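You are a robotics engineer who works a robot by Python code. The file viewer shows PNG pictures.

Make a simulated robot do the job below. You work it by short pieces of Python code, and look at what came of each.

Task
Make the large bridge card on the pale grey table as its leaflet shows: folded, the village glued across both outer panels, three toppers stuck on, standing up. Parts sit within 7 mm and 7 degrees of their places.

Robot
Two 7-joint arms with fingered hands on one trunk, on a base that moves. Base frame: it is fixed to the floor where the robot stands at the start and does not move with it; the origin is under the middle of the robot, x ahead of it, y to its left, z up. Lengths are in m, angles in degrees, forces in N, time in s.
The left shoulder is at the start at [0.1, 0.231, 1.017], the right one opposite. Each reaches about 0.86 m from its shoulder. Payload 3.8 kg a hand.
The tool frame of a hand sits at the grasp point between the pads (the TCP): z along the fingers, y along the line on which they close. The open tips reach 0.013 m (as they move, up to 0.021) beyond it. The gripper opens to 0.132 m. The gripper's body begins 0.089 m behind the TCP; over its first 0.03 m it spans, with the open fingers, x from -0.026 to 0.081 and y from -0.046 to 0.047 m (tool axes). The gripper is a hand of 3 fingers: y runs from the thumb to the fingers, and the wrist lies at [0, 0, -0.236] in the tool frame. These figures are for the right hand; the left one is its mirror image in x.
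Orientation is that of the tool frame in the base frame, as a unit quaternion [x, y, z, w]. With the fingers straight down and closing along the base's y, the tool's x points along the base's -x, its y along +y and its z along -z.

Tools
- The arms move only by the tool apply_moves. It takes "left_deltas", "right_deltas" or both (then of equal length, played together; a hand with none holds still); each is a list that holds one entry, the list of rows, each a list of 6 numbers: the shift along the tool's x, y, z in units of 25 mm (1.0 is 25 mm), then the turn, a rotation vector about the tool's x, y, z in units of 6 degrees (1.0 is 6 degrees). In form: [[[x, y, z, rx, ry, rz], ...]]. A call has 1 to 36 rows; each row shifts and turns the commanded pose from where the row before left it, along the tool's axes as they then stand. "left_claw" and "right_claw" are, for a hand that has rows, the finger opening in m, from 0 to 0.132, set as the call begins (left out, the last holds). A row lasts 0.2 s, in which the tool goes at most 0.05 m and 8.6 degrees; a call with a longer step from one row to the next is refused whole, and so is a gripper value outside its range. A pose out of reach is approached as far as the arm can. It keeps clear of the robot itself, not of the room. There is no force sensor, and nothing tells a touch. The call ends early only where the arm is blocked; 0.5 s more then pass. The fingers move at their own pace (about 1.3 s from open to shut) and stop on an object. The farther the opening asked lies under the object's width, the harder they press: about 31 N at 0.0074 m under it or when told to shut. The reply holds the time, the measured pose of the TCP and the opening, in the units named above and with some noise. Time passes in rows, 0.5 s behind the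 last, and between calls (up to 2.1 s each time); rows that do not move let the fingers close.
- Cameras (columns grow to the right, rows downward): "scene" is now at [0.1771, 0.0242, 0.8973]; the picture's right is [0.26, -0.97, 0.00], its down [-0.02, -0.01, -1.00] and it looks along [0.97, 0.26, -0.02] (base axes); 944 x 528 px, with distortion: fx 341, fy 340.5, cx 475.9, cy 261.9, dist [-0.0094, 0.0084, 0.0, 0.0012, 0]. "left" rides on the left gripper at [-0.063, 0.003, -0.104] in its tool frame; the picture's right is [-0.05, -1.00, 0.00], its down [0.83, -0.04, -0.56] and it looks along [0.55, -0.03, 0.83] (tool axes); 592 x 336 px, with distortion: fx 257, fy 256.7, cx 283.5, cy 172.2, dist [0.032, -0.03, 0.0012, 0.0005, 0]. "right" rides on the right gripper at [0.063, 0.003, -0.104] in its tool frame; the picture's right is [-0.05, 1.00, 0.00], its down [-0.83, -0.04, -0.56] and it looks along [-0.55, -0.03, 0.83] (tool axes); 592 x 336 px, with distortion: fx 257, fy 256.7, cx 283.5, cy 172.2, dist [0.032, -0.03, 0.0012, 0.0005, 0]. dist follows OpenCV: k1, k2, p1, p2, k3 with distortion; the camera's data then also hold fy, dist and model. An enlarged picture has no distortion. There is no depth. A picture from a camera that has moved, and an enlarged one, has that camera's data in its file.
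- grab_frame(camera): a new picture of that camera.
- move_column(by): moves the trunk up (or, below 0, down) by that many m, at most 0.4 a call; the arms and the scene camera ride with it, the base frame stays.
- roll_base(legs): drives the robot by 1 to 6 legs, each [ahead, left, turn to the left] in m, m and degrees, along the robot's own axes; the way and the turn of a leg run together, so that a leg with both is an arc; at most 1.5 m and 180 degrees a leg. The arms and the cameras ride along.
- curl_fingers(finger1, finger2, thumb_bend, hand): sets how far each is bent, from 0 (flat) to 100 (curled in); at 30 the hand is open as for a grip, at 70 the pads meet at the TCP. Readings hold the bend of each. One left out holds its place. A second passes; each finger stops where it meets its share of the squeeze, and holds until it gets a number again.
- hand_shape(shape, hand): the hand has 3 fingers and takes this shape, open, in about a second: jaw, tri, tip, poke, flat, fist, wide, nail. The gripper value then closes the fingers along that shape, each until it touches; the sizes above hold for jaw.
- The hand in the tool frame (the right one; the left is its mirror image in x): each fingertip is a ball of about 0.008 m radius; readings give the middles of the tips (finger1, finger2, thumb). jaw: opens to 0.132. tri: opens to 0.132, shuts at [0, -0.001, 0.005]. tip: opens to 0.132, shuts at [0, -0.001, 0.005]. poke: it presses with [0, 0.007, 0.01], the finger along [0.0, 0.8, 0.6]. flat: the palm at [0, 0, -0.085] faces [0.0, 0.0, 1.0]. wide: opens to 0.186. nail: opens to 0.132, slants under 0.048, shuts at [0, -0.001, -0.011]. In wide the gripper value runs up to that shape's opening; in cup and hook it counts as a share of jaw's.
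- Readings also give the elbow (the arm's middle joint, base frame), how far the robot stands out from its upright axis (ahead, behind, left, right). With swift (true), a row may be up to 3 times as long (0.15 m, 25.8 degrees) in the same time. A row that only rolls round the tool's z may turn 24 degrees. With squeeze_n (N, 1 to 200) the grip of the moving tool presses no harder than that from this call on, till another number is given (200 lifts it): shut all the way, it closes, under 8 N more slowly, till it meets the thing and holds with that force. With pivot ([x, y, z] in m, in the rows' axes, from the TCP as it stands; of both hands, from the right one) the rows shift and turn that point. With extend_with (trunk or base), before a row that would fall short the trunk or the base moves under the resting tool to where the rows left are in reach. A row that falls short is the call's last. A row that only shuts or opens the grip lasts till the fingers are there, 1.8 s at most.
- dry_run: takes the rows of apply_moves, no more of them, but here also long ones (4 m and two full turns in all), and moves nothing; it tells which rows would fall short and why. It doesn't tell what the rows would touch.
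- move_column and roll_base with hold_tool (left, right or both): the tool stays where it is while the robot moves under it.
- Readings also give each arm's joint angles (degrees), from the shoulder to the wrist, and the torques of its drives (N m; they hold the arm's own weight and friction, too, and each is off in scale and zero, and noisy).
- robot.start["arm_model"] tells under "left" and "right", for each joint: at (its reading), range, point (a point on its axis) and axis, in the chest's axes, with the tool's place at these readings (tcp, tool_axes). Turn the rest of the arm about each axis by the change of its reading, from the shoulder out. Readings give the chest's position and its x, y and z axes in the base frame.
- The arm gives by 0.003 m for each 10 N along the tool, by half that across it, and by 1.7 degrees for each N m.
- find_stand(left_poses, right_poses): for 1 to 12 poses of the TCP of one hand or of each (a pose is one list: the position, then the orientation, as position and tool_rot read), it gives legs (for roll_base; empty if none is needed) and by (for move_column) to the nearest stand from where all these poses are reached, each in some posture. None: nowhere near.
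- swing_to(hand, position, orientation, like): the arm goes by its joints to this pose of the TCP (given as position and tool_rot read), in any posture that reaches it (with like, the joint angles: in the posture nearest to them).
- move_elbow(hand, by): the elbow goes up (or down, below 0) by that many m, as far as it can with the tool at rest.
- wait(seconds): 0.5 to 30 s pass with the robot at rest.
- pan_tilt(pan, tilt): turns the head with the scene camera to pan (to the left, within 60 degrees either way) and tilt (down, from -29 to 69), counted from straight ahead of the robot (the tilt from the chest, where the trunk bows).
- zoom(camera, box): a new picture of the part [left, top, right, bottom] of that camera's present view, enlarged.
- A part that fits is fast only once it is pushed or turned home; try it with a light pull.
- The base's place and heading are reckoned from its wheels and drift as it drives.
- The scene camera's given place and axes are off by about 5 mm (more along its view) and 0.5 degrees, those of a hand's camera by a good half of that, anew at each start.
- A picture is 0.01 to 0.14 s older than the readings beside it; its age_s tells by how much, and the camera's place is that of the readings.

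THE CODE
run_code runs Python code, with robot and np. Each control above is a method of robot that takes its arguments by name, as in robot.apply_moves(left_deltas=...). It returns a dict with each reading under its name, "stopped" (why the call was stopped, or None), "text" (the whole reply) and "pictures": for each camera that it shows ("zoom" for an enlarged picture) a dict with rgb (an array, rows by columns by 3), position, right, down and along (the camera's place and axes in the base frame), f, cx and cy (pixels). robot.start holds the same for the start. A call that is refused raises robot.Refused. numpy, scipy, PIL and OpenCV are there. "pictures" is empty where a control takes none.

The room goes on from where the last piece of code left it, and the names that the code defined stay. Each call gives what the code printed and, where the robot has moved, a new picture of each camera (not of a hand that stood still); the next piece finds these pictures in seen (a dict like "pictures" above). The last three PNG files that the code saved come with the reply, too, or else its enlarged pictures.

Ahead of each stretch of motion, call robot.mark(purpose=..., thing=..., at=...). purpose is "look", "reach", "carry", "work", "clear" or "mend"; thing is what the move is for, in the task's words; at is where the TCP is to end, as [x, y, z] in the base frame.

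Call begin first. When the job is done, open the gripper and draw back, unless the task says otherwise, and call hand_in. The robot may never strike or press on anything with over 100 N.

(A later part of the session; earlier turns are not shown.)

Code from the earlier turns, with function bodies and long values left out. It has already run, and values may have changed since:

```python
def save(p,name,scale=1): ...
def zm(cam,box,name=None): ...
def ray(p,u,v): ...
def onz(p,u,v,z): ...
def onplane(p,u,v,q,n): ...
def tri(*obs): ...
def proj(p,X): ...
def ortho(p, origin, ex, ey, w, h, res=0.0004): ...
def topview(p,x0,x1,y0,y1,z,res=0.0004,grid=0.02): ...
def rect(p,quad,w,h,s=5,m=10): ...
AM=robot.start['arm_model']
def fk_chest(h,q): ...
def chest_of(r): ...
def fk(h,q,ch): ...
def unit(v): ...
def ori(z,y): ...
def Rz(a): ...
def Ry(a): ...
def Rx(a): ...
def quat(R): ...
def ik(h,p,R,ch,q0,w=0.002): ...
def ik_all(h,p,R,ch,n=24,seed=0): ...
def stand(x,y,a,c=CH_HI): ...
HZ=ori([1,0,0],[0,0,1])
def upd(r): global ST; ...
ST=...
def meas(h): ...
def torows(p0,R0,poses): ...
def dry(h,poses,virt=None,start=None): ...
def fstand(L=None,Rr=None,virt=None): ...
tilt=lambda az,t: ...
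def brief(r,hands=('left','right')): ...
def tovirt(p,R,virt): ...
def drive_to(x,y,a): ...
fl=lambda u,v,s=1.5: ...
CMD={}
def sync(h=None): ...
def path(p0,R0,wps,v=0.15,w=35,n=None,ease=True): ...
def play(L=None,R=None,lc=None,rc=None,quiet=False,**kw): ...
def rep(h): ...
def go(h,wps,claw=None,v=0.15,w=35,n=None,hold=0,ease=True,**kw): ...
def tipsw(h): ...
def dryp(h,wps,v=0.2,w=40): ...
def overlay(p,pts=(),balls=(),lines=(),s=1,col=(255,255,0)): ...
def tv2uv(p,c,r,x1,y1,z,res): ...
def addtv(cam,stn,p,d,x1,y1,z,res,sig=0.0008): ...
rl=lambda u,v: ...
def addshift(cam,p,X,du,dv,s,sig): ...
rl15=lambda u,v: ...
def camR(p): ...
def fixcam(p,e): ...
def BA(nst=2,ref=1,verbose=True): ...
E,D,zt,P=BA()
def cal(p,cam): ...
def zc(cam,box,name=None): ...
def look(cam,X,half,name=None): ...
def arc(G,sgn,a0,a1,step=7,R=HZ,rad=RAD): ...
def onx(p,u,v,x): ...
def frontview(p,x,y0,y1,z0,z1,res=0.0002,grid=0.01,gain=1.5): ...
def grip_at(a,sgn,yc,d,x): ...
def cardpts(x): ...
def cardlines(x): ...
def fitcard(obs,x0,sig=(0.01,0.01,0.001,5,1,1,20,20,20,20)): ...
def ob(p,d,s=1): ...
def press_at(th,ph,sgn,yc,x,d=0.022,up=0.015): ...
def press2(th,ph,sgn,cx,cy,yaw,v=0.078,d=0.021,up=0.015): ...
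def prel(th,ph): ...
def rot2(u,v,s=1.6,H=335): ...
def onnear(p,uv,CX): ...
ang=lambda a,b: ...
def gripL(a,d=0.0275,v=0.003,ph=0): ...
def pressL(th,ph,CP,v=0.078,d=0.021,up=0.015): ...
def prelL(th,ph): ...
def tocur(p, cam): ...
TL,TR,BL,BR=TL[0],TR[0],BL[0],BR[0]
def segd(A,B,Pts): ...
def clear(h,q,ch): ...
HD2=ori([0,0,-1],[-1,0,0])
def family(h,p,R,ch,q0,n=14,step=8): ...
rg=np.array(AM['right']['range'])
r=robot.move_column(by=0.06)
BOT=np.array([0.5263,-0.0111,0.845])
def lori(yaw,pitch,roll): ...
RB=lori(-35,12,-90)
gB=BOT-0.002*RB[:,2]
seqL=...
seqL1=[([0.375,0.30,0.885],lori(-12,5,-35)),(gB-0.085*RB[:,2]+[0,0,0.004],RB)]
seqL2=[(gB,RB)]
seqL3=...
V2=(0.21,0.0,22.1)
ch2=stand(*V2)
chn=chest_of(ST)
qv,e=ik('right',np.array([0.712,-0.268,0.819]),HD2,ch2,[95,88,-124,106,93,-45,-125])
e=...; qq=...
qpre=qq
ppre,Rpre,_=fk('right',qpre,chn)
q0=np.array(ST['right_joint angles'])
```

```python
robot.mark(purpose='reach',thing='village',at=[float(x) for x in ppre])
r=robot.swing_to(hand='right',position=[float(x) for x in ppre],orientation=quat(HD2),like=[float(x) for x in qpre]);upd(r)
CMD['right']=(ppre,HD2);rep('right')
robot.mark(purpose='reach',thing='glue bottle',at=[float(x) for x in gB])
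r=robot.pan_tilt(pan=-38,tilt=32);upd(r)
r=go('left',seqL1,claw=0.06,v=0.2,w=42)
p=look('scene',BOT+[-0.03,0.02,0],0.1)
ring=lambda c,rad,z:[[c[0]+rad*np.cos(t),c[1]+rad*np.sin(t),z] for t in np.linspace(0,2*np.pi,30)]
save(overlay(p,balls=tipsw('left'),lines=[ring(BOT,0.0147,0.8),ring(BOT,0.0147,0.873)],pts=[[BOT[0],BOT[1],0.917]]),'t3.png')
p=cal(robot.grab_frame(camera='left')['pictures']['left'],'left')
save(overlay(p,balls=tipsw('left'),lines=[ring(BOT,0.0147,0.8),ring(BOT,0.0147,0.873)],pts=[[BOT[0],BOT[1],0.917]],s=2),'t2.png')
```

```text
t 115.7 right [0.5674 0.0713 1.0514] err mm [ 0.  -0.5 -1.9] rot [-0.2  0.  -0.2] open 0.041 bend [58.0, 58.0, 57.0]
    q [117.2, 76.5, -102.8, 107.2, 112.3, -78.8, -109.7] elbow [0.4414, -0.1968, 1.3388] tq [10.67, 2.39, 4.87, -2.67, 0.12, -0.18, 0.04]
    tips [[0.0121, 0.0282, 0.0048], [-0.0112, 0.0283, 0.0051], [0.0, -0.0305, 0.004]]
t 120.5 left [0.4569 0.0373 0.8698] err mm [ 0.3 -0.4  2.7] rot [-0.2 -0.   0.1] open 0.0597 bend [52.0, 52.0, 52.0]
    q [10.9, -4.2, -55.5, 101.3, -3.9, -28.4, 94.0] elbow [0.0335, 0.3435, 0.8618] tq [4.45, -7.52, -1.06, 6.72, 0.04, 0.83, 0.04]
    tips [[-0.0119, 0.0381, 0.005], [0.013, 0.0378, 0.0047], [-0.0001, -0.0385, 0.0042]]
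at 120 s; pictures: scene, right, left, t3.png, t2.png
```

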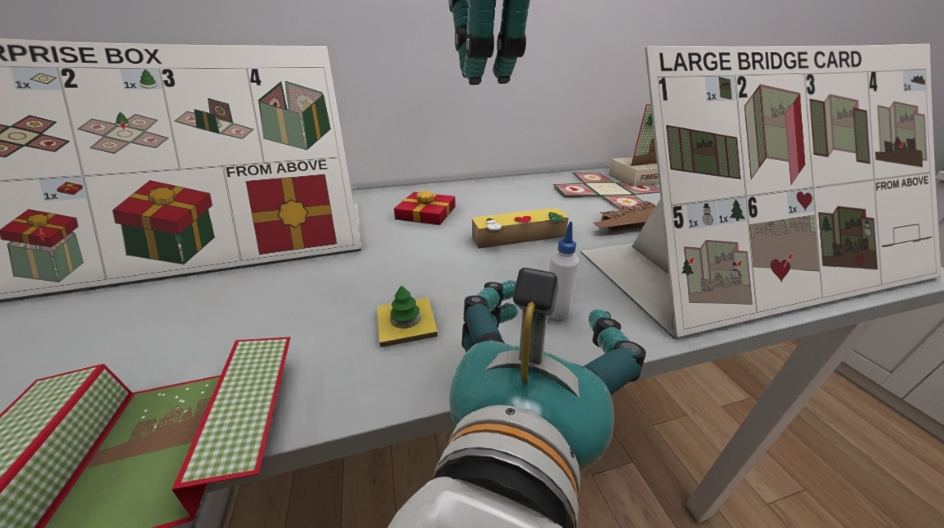

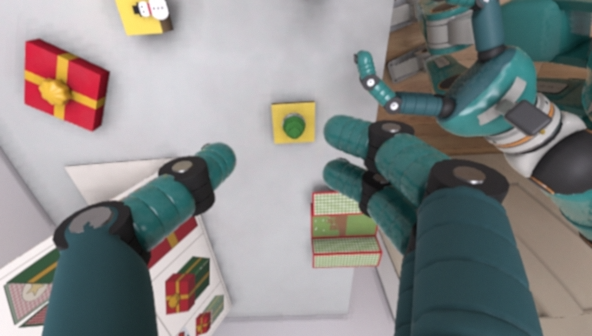

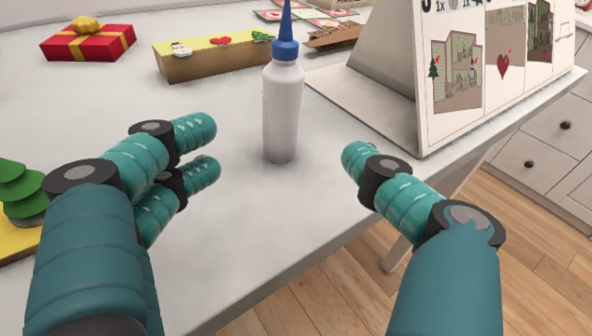

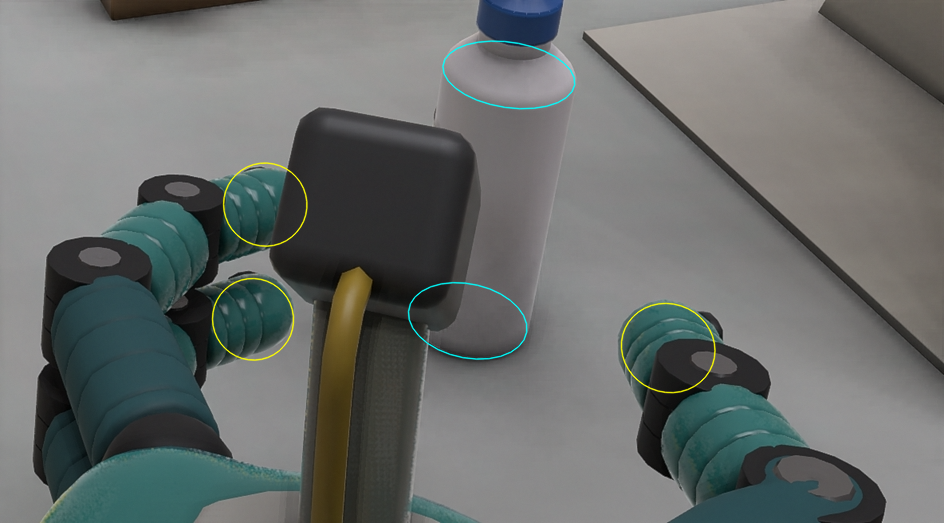

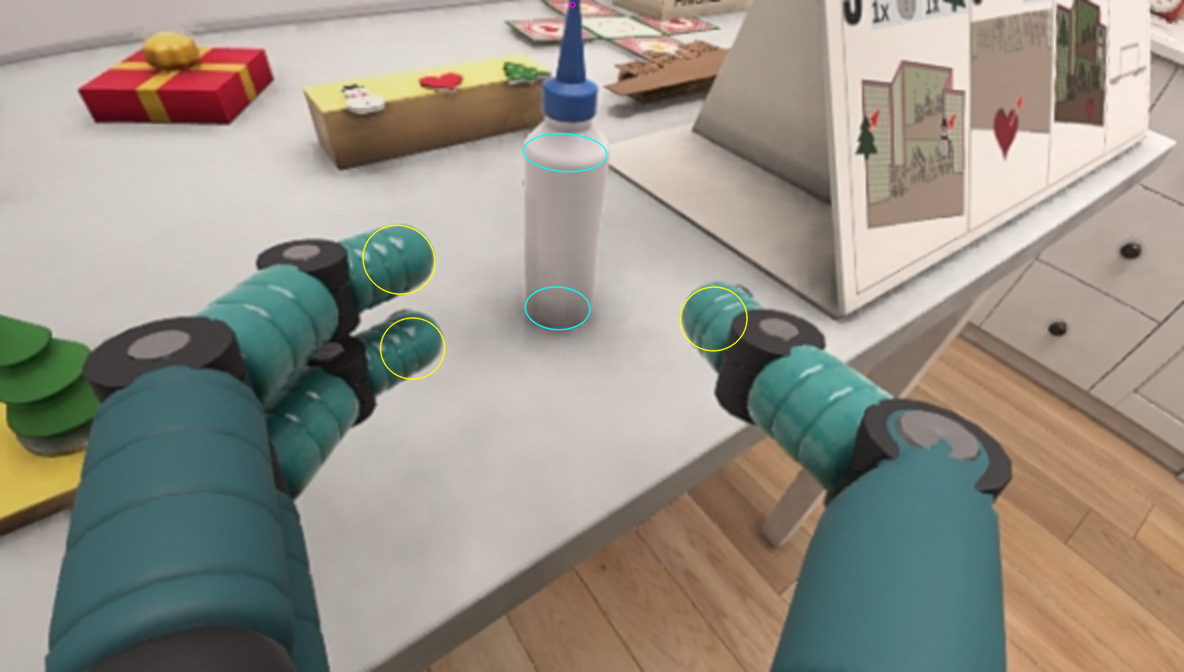

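```python
S7=seen['scene']
zm('scene',[790,60,944,180],'l34');zm('scene',[800,175,944,290],'l78')
r=go('left',[(gB+[0,0,-0.003],RB)],v=0.08,quiet=True)
r=go('left',[CMD['left']],claw=0.0,n=2,ease=False,squeeze_n=5)
p=look('left',BOT,0.07)
save(overlay(p,s=1.6),'t2.png')
```

```text
t 125.3 left [ 0.5251 -0.0114  0.8441] err mm [ 0.4 -1.4  1.7] rot [-0.1 -0.1  0.2] open 0.0257 bend [63.0, 62.0, 62.0]
    q [30.7, -9.0, -61.2, 78.3, -24.0, -22.5, 130.2] elbow [0.1354, 0.3389, 0.8904] tq [8.18, -8.77, 0.97, 5.99, -0.23, 0.68, 0.1]
    tips [[-0.0116, 0.0196, 0.0049], [0.0118, 0.0205, 0.0048], [0.0, -0.0223, 0.0039]]
at 125 s; pictures: scene, left, l34.png, l78.png, t2.png
```

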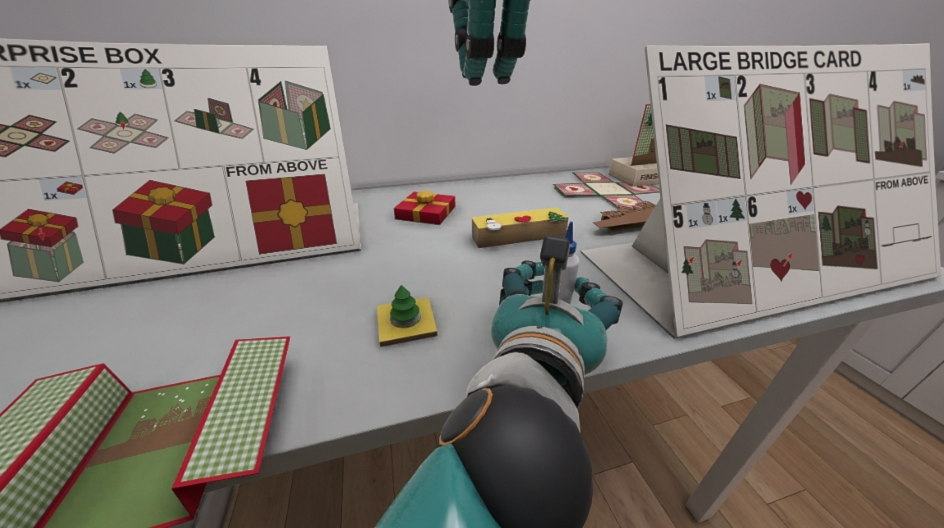

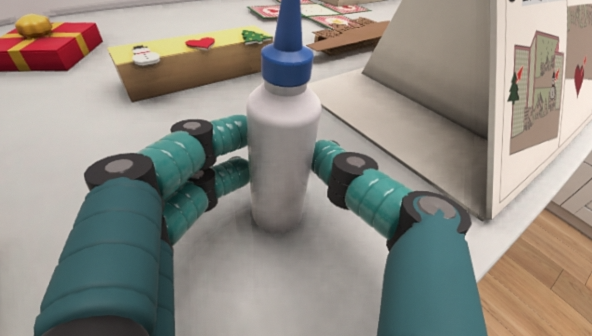

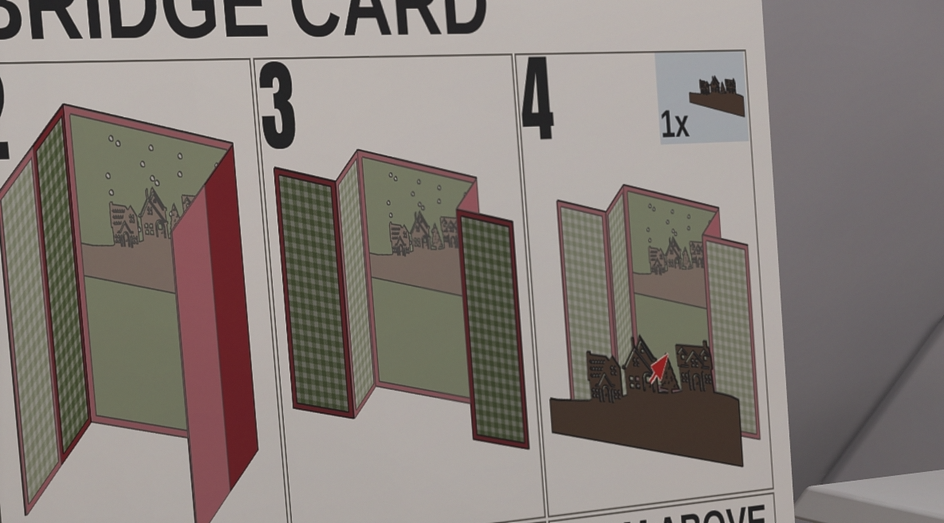

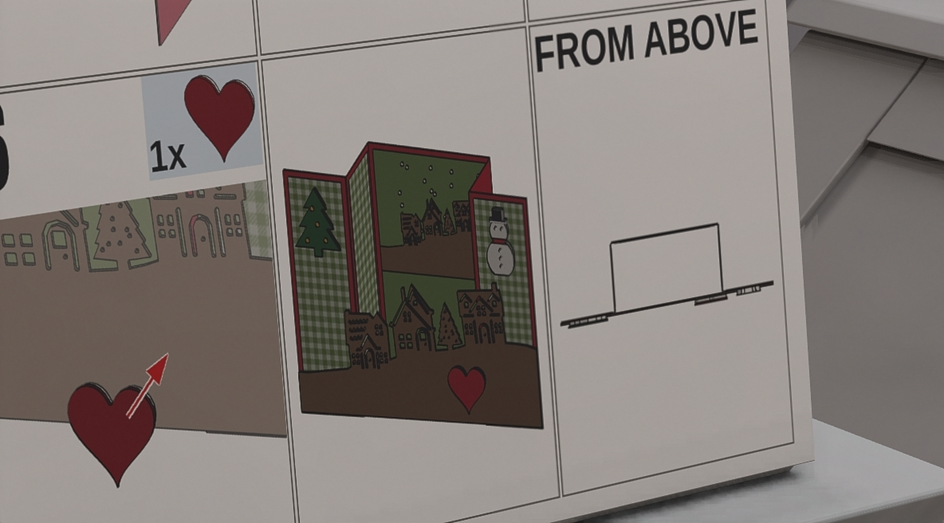

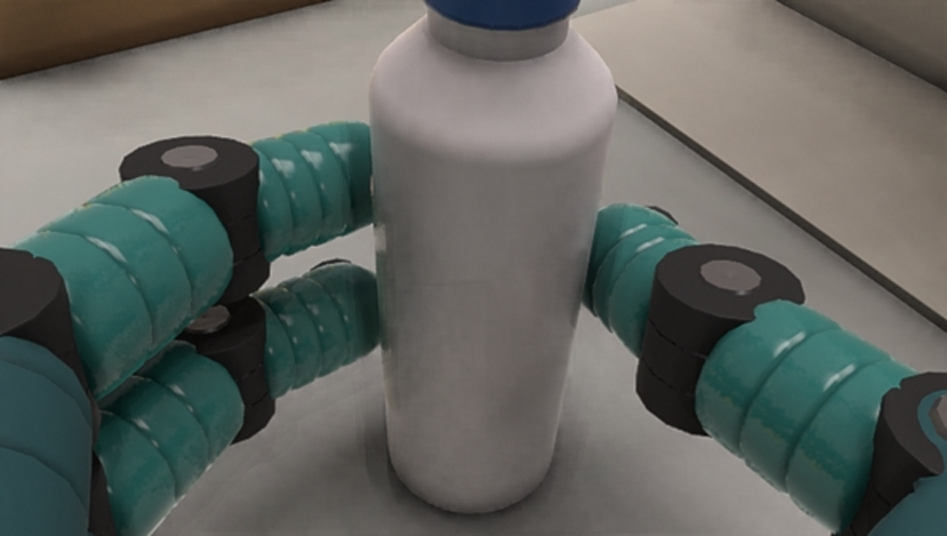

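```python
robot.mark(purpose='carry',thing='glue bottle',at=[0.43,0.36,0.945])
r=go('left',[(gB+[0,0,0.012],RB),(gB+[-0.005,0.005,0.05],RB),([0.485,0.09,0.928],lori(-25,10,-88)),([0.46,0.25,0.94],lori(-15,8,-82)),([0.43,0.36,0.945],lori(-8,5,-78))],v=0.16,w=35)
```

```text
t 129.0 left [0.4311 0.3592 0.9457] err mm [ 1.1 -0.8  0.7] rot [ 0.1 -0.2  0.1] open 0.0255 bend [63.0, 62.0, 62.0]
    q [9.9, 37.1, -42.0, 133.4, -27.9, -35.7, 131.9] elbow [-0.0428, 0.5585, 0.9107] tq [5.15, 2.38, 2.78, 6.17, -0.58, 0.57, 0.02]
    tips [[-0.0116, 0.0196, 0.0049], [0.0118, 0.0205, 0.0048], [0.0, -0.0223, 0.0039]]
at 129 s; pictures: scene, left
```

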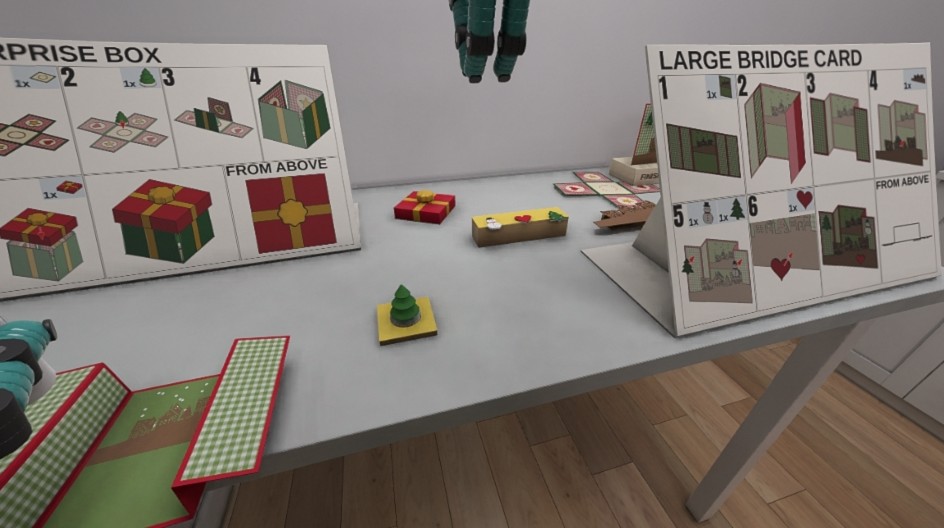

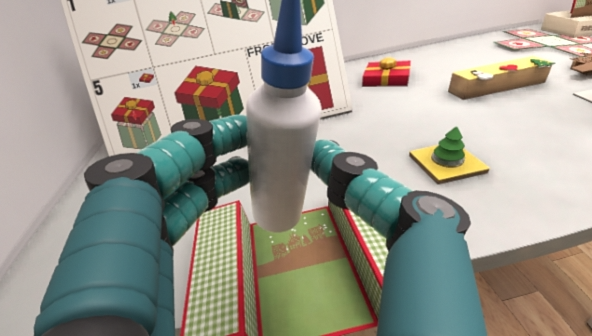

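```python
S8=cal(seen['scene'],'scene')
robot.mark(purpose='reach',thing='village',at=[0.709,-0.08,1.05])
def drive(x,y,a):
    b0=np.array(ST['robot x, y, heading']);r=drive_to(x,y,a);upd(r);b1=np.array(ST['robot x, y, heading'])
    T=Rz(b1[2]-b0[2])
    for h in CMD: CMD[h]=(T@(CMD[h][0]-[b0[0],b0[1],0])+[b1[0],b1[1],0],T@CMD[h][1])
    print('base',b1,r['stopped']);rep('left');rep('right');return r
r=drive(0.21,0.0,22.1)
```

```text
base [ 0.2038  0.0007 22.2   ] None
t 131.4 left [0.5674 0.2107 0.9456] err mm [2.6 0.2 0.6] rot [ 0.  -0.3  0.1] open 0.0255 bend [63.0, 62.0, 62.0]
    q [9.9, 37.0, -42.0, 133.5, -27.9, -35.7, 131.8] elbow [0.0914, 0.4115, 0.9097] tq [5.2, 2.89, 2.57, 5.75, -0.47, 0.73, 0.09]
    tips [[-0.0116, 0.0196, 0.0049], [0.0118, 0.0205, 0.0048], [0.0, -0.0223, 0.0039]]
t 131.4 right [ 0.7043 -0.0751  1.053 ] err mm [ 1.6  2.3 -0.3] rot [-0.1 -0.1 -0.3] open 0.041 bend [58.0, 58.0, 57.0]
    q [117.6, 76.7, -102.6, 107.4, 112.3, -79.0, -109.5] elbow [0.5821, -0.3413, 1.3365] tq [10.43, 1.39, 4.7, -2.41, -0.01, -0.11, 0.01]
    tips [[0.0121, 0.0282, 0.0048], [-0.0112, 0.0283, 0.0051], [0.0, -0.0305, 0.004]]
at 131 s; pictures: scene, right, left
```

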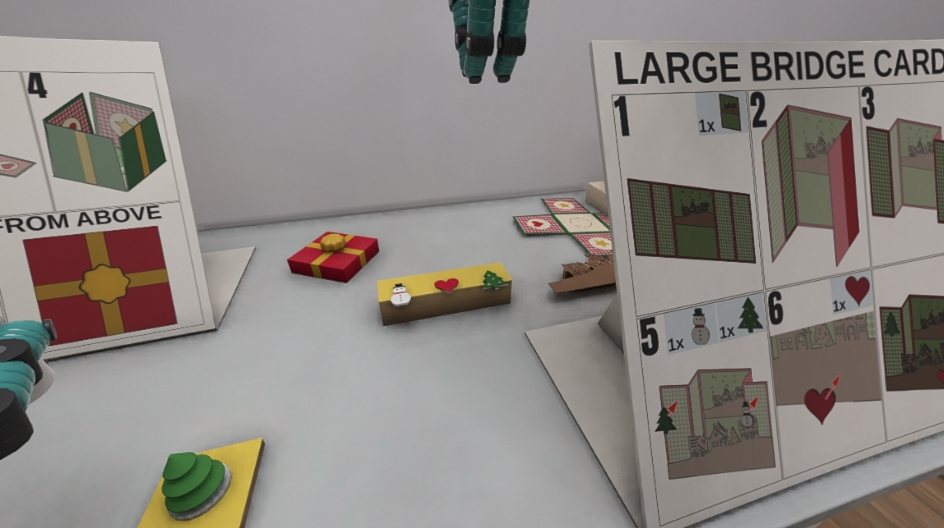

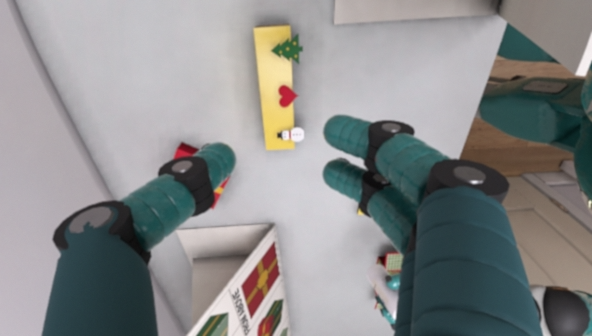

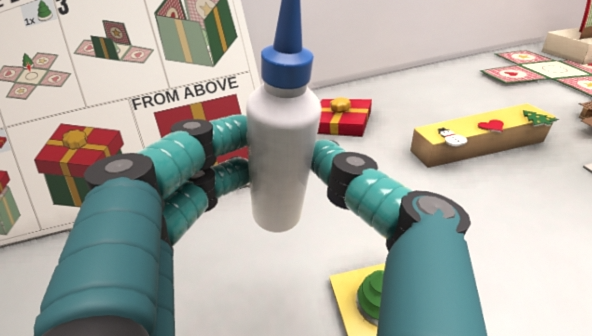

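```python
S9=cal(seen['scene'],'scene');R9=cal(seen['right'],'right')
p=zc('right',[220,20,340,160],'top_r9')
save(topview(p,0.675,0.745,-0.125,0.045,0.8375,res=0.00015,grid=0.01),'t1.png')
p=zc('scene',[365,245,530,335],'top_s9')
save(overlay(p,pts=[P['bnl'],P['bfl'],P['bfr']],s=1.4),'t2.png')
save(overlay(S9,pts=[P['bnl'],P['bfl'],P['bfr'],P['lb'],P['vbl'],P['vtl'],TL,BL],s=1.5),'t3.png')
```

```text
at 131 s; pictures: t1.png, t2.png, t3.png
```

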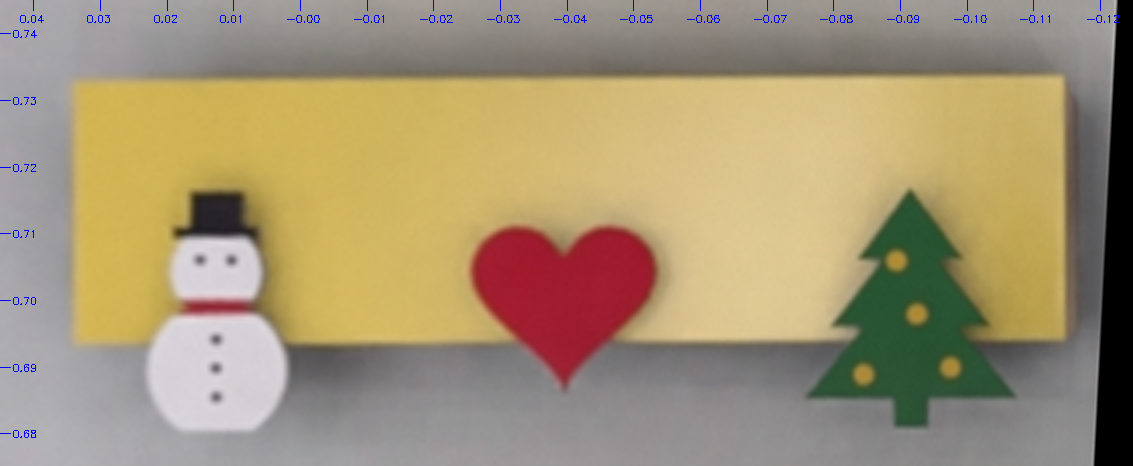

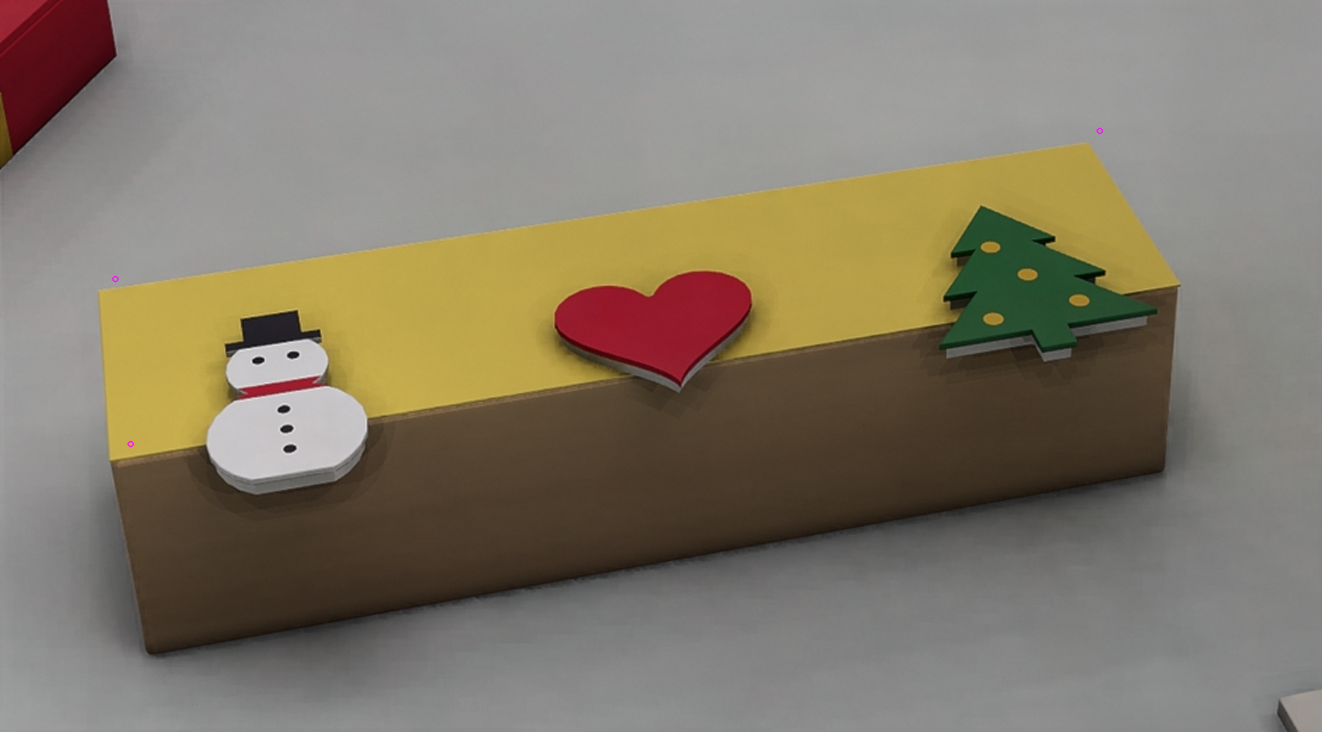

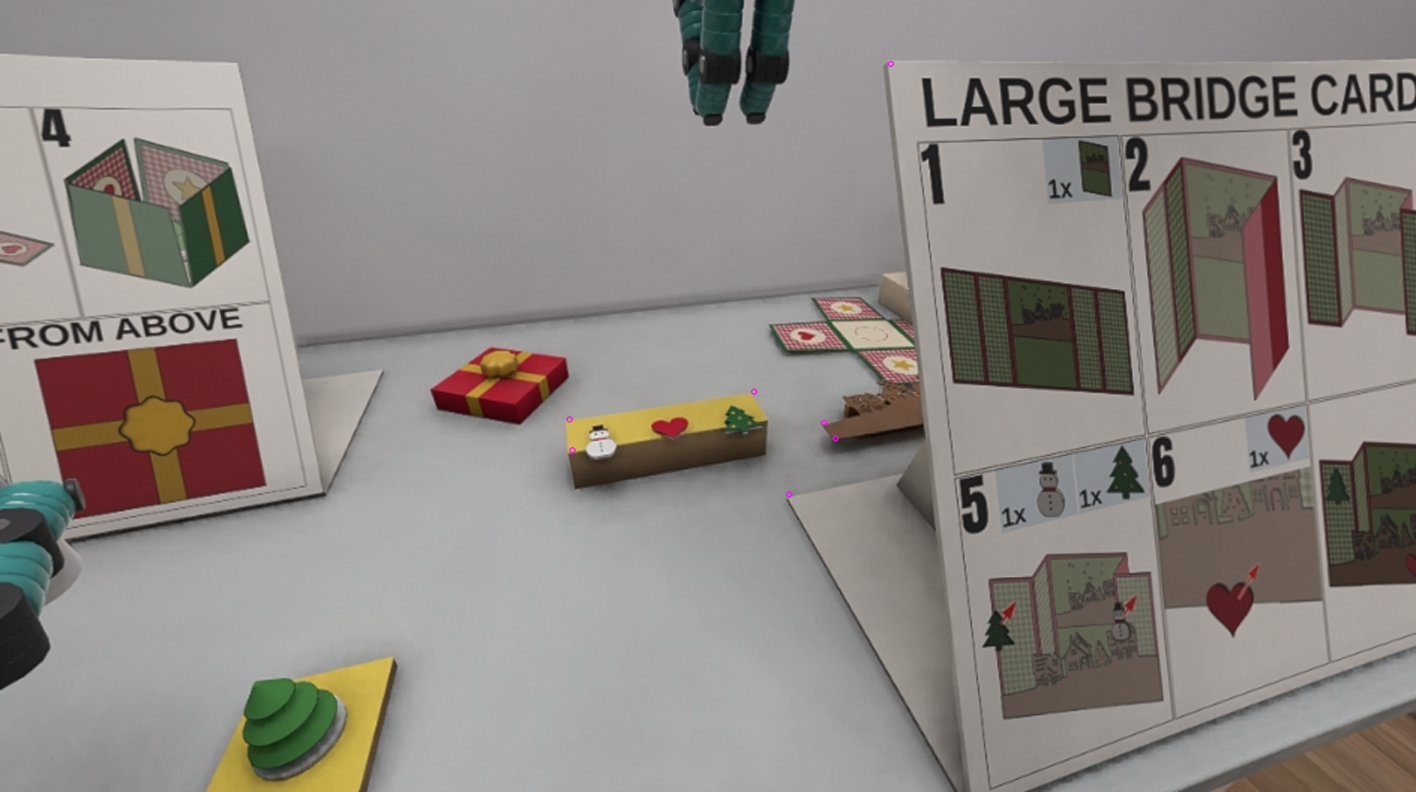

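```python
sync('left');CMD['right']=(meas('right')[0],HD2)
robot.mark(purpose='reach',thing='village',at=[0.712,-0.266,0.82])
r=go('right',[([0.712,-0.2,0.975],HD2),([0.713,-0.266,0.895],HD2)],claw=0.082,v=0.16)
print('clear',clear('right',np.array(ST['right_joint angles']),chest_of(ST)))
p=cal(robot.grab_frame(camera='right')['pictures']['right'],'right');Rv=p
pz=zc('right',[150,0,430,240],'vil_r2')
save(topview(pz,0.655,0.79,-0.36,-0.15,0.8157,res=0.0002,grid=0.01),'t1.png')
ps=zc('scene',[535,240,635,310],'vil_s2')
save(topview(ps,0.655,0.79,-0.36,-0.15,0.8157,res=0.0002,grid=0.01),'t2.png')
```

```text
t 133.8 right [ 0.7124 -0.2694  0.8966] err mm [-0.6 -3.4  1.6] rot [ 0.   0.  -0.2] open 0.0816 bend [45.0, 45.0, 45.0]
    q [95.6, 96.6, -111.5, 110.1, 97.7, -60.1, -130.4] elbow [0.5218, -0.4468, 1.2785] tq [7.27, 3.67, 4.63, -1.22, 0.01, 0.14, 0.01]
    tips [[0.012, 0.048, 0.0052], [-0.0118, 0.0495, 0.005], [0.0003, -0.0492, 0.0042]]
clear 0.05686796844803655
at 134 s; pictures: scene, right, t1.png, t2.png
```

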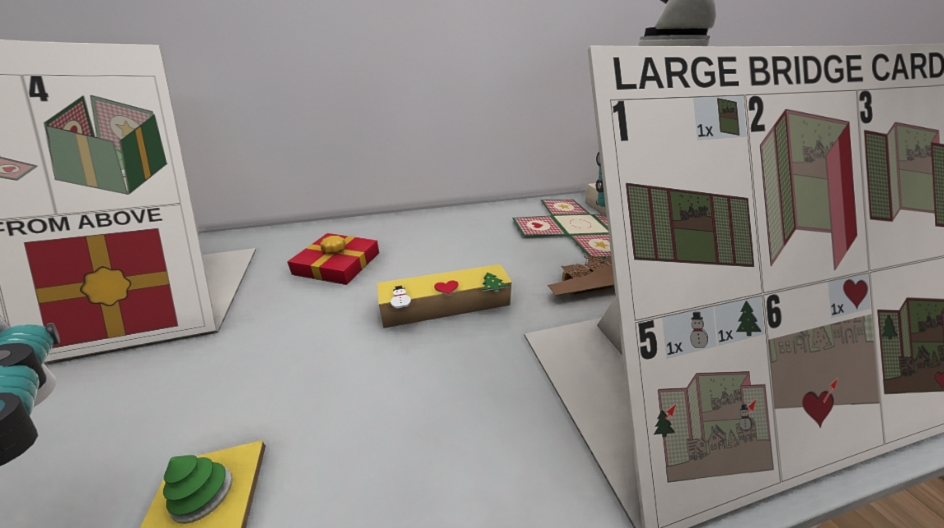

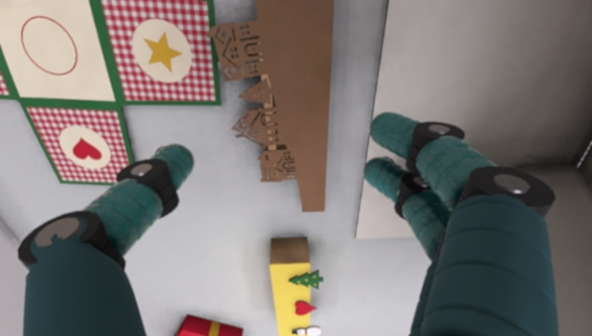

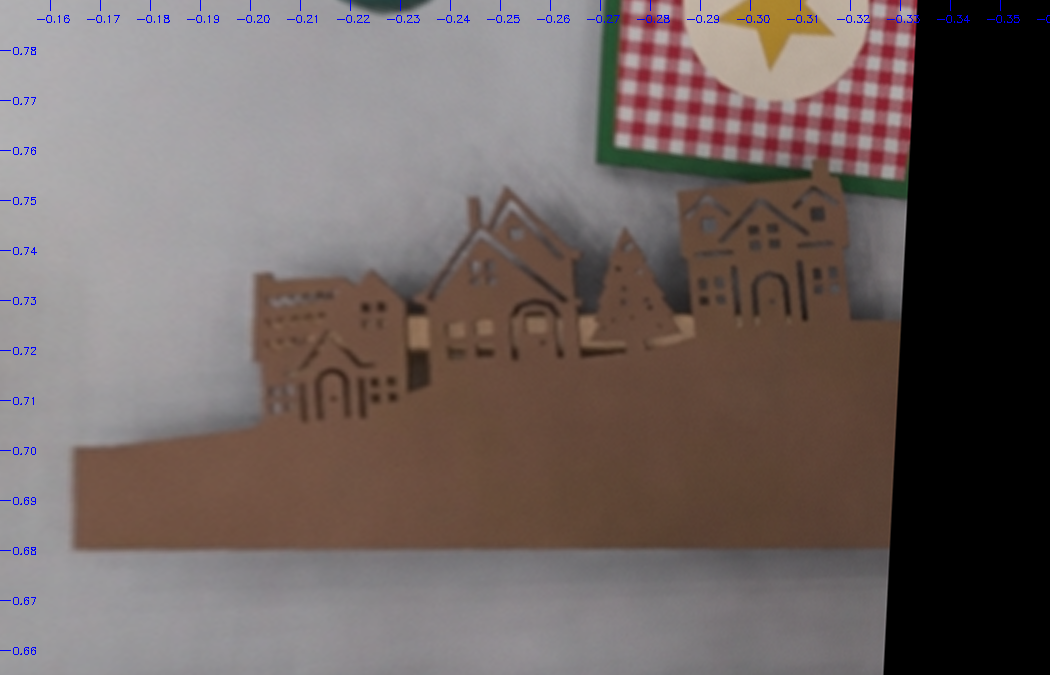

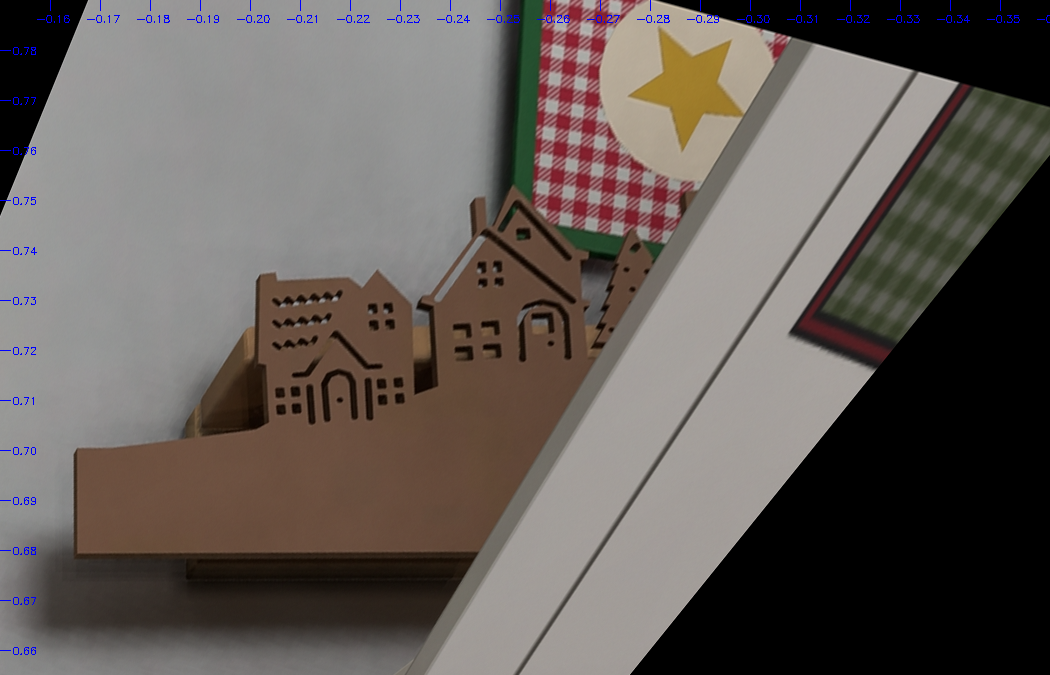

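```python
gV=np.array([0.710,-0.2675,0.8197])
q,e=ik('right',gV,HD2,chest_of(ST),ST['right_joint angles']);print(q.round(0),clear('right',q,chest_of(ST)))
CMD['right']=(meas('right')[0],HD2)
r=go('right',[(gV+[0,0,0.03],HD2),(gV+[0,0,0.001],HD2)],claw=0.072,v=0.06)
print('clear',clear('right',np.array(ST['right_joint angles']),chest_of(ST)))
t=tipsw('right');print(t)
pz=zc('right',[130,60,440,235],'vil_r3')
save(overlay(pz,balls=t,s=2,lines=[[[0.68,-0.165,0.8157],[0.68,-0.32,0.8157]]],pts=[[0.753,-0.2515,0.8157],[0.744,-0.2755,0.8157]]),'t1.png')
```

```text
[  87.   89. -114.  106.   93.  -49. -127.] 0.02771330772664994
t 135.9 right [ 0.7119 -0.2679  0.8184] err mm [ 1.9 -0.4 -2.3] rot [-0.2  0.  -0.2] open 0.0715 bend [49.0, 48.0, 48.0]
    q [89.5, 89.3, -117.0, 106.5, 93.6, -48.2, -127.2] elbow [0.5494, -0.4269, 1.2544] tq [8.07, 5.32, 3.72, -1.12, 0.01, 0.03, 0.02]
    tips [[0.0119, 0.0429, 0.0048], [-0.0119, 0.0448, 0.0046], [-0.0003, -0.0448, 0.0037]]
clear 0.031227166068764134
[[ 0.6689 -0.2796  0.8136]
 [ 0.6672 -0.2558  0.8138]
 [ 0.7567 -0.2678  0.8147]]
at 136 s; pictures: scene, right, t1.png
```

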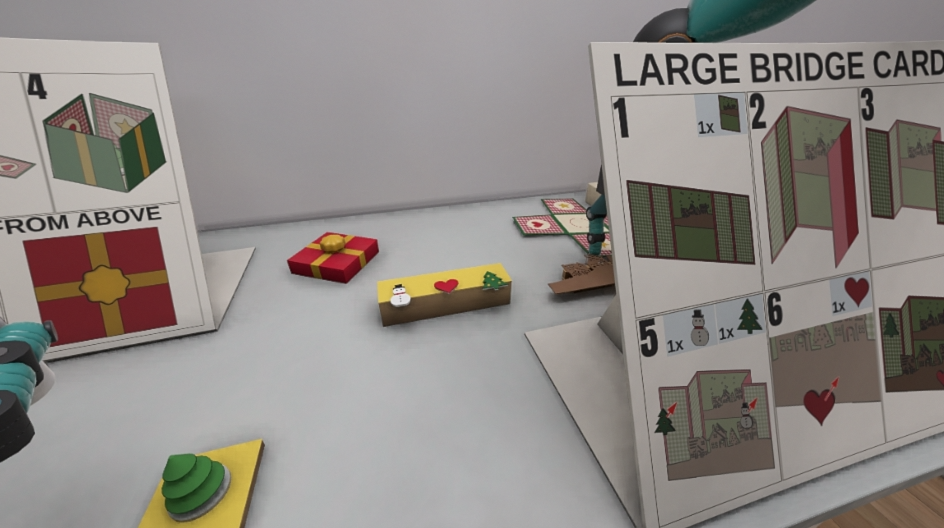

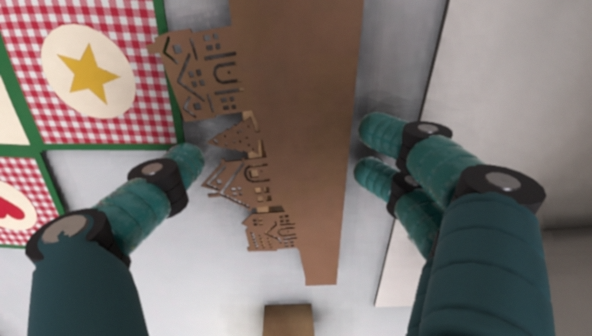

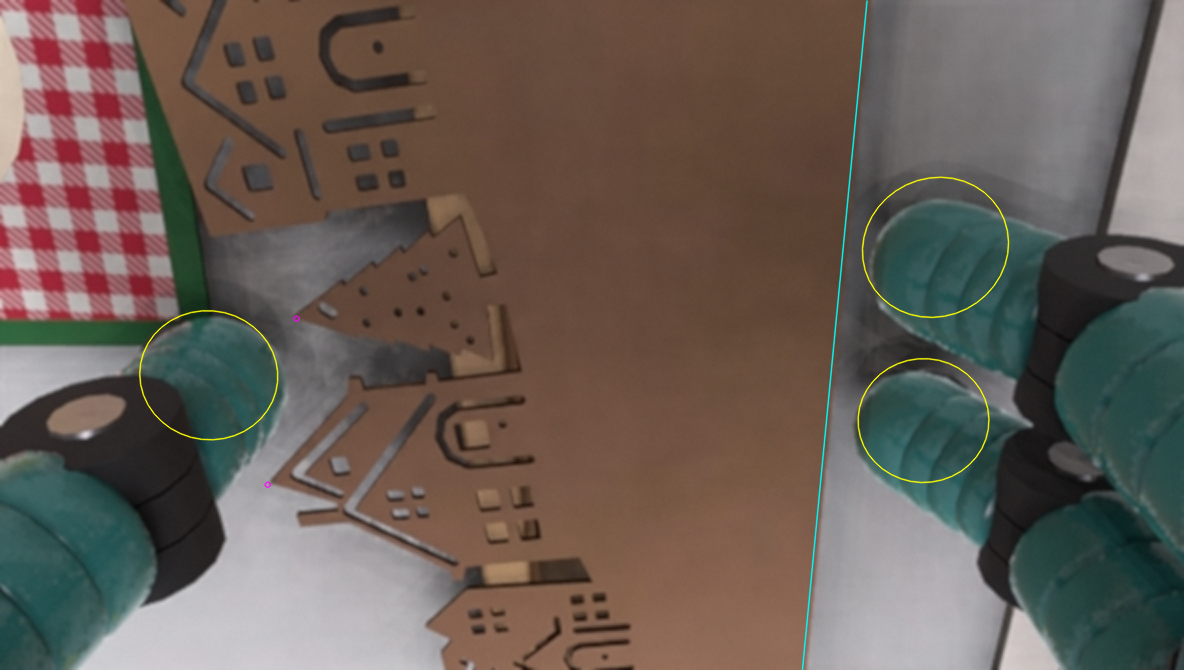

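```python
ps=zc('scene',[560,220,630,280])
a=overlay(ps,balls=t[2:],pts=[[0.753,-0.2515,0.8157],[0.744,-0.2755,0.8157]])
r=go('right',[CMD['right']],claw=0.0,n=2,ease=False,squeeze_n=5)
t=tipsw('right')
ps=zc('scene',[560,220,630,280])
save(np.vstack([a,overlay(ps,balls=t[2:],pts=[[0.753,-0.2515,0.8157],[0.744,-0.2755,0.8157]])]),'t2.png')
pz=zc('right',[130,60,440,235],'vil_r3')
save(overlay(pz,balls=t,s=2,lines=[[[0.68,-0.165,0.8157],[0.68,-0.32,0.8157]]],pts=[[0.753,-0.2515,0.8157],[0.744,-0.2755,0.8157]]),'t1.png')
```

```text
t 137.2 right [ 0.7118 -0.2679  0.8188] err mm [ 1.8 -0.4 -1.9] rot [ 0.   0.  -0.2] open 0.0496 bend [55.0, 55.0, 55.0]
    q [89.6, 89.4, -117.0, 106.5, 93.6, -48.2, -127.1] elbow [0.5494, -0.4269, 1.2544] tq [8.13, 5.26, 3.64, -1.36, 0.13, -0.05, -0.01]
    tips [[0.0118, 0.0331, 0.0044], [-0.0122, 0.0332, 0.0047], [0.0002, -0.033, 0.0043]]
at 137 s; pictures: scene, right, t2.png, t1.png
```

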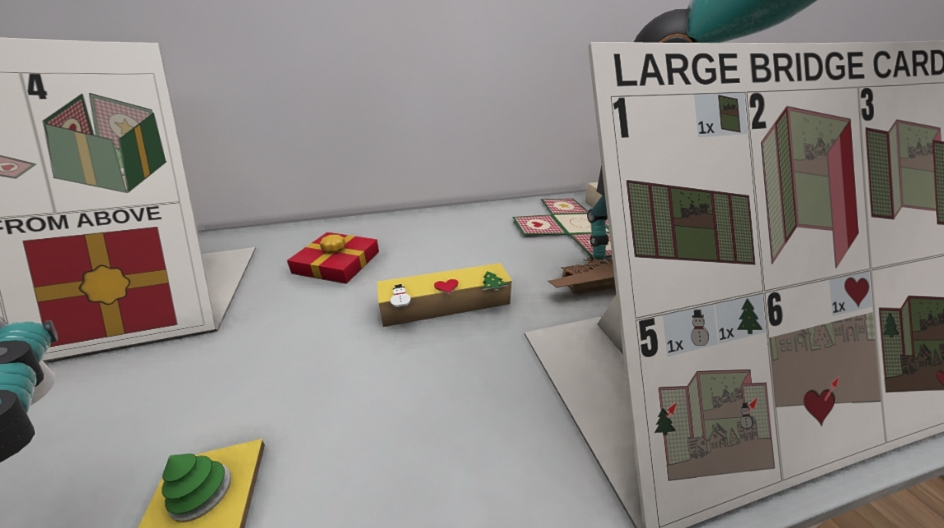

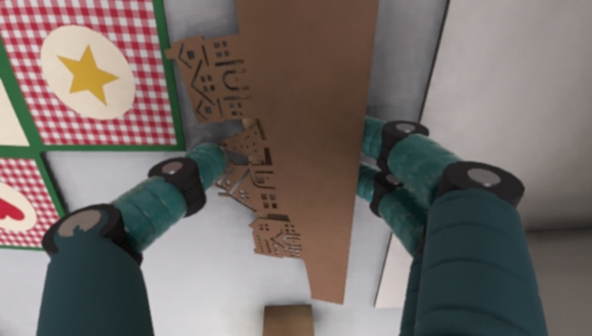

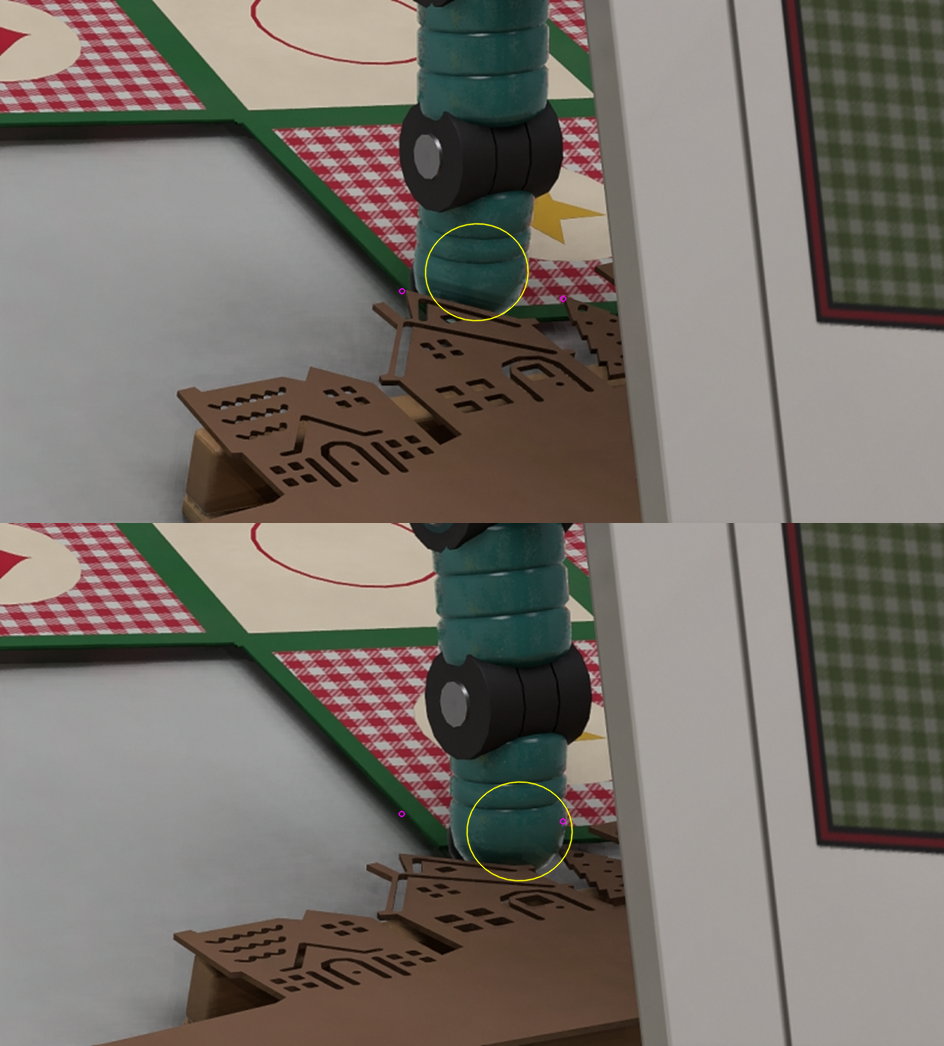

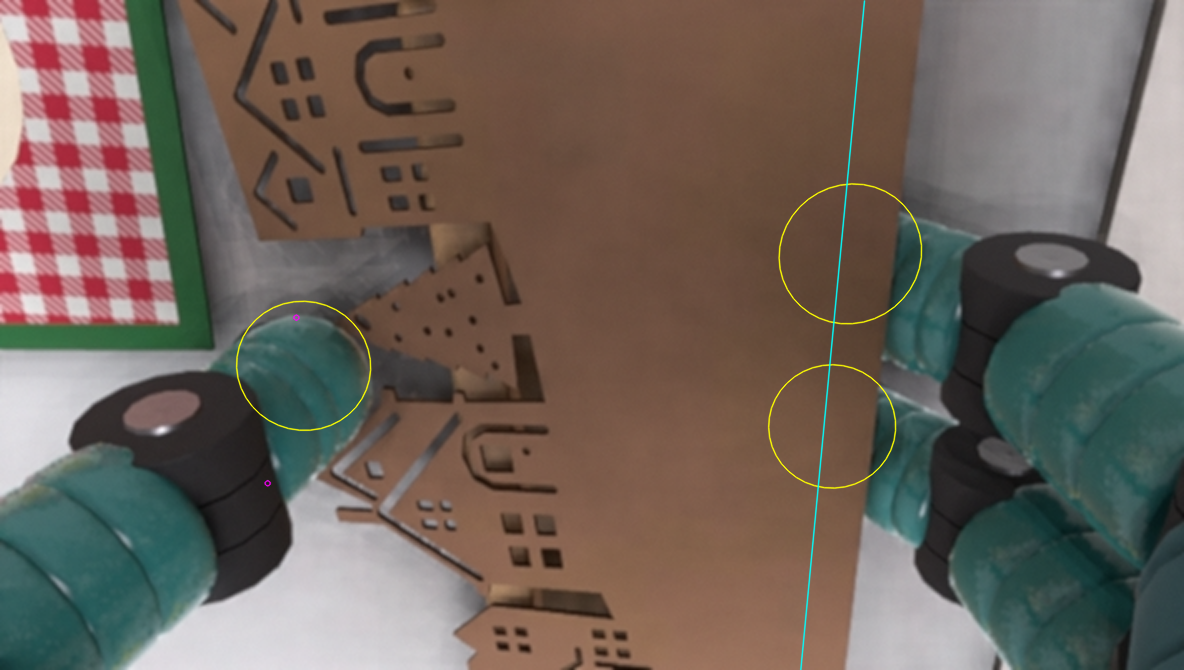

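```python
robot.mark(purpose='mend',thing='village',at=[0.709,-0.2675,0.815])
r=go('right',[CMD['right']],claw=0.072,n=3,ease=False)
t=tipsw('right')
pz=zc('right',[150,0,430,300],'vil_r2')
save(topview(pz,0.655,0.79,-0.36,-0.15,0.8157,res=0.0002,grid=0.01),'t1.png')
ps=zc('scene',[535,240,635,310],'vil_s2')
save(topview(ps,0.655,0.79,-0.36,-0.15,0.8157,res=0.0002,grid=0.01),'t2.png')
```

```text
t 138.4 right [ 0.7118 -0.2679  0.8188] err mm [ 1.8 -0.4 -1.9] rot [ 0.   0.  -0.2] open 0.0719 bend [48.0, 48.0, 48.0]
    q [89.6, 89.4, -117.0, 106.5, 93.6, -48.2, -127.2] elbow [0.5494, -0.4269, 1.2544] tq [8.01, 5.13, 3.84, -1.01, 0.07, -0.06, -0.03]
    tips [[0.012, 0.044, 0.0056], [-0.0119, 0.0443, 0.0052], [-0.0004, -0.0443, 0.0043]]
at 138 s; pictures: scene, right, t1.png, t2.png
```

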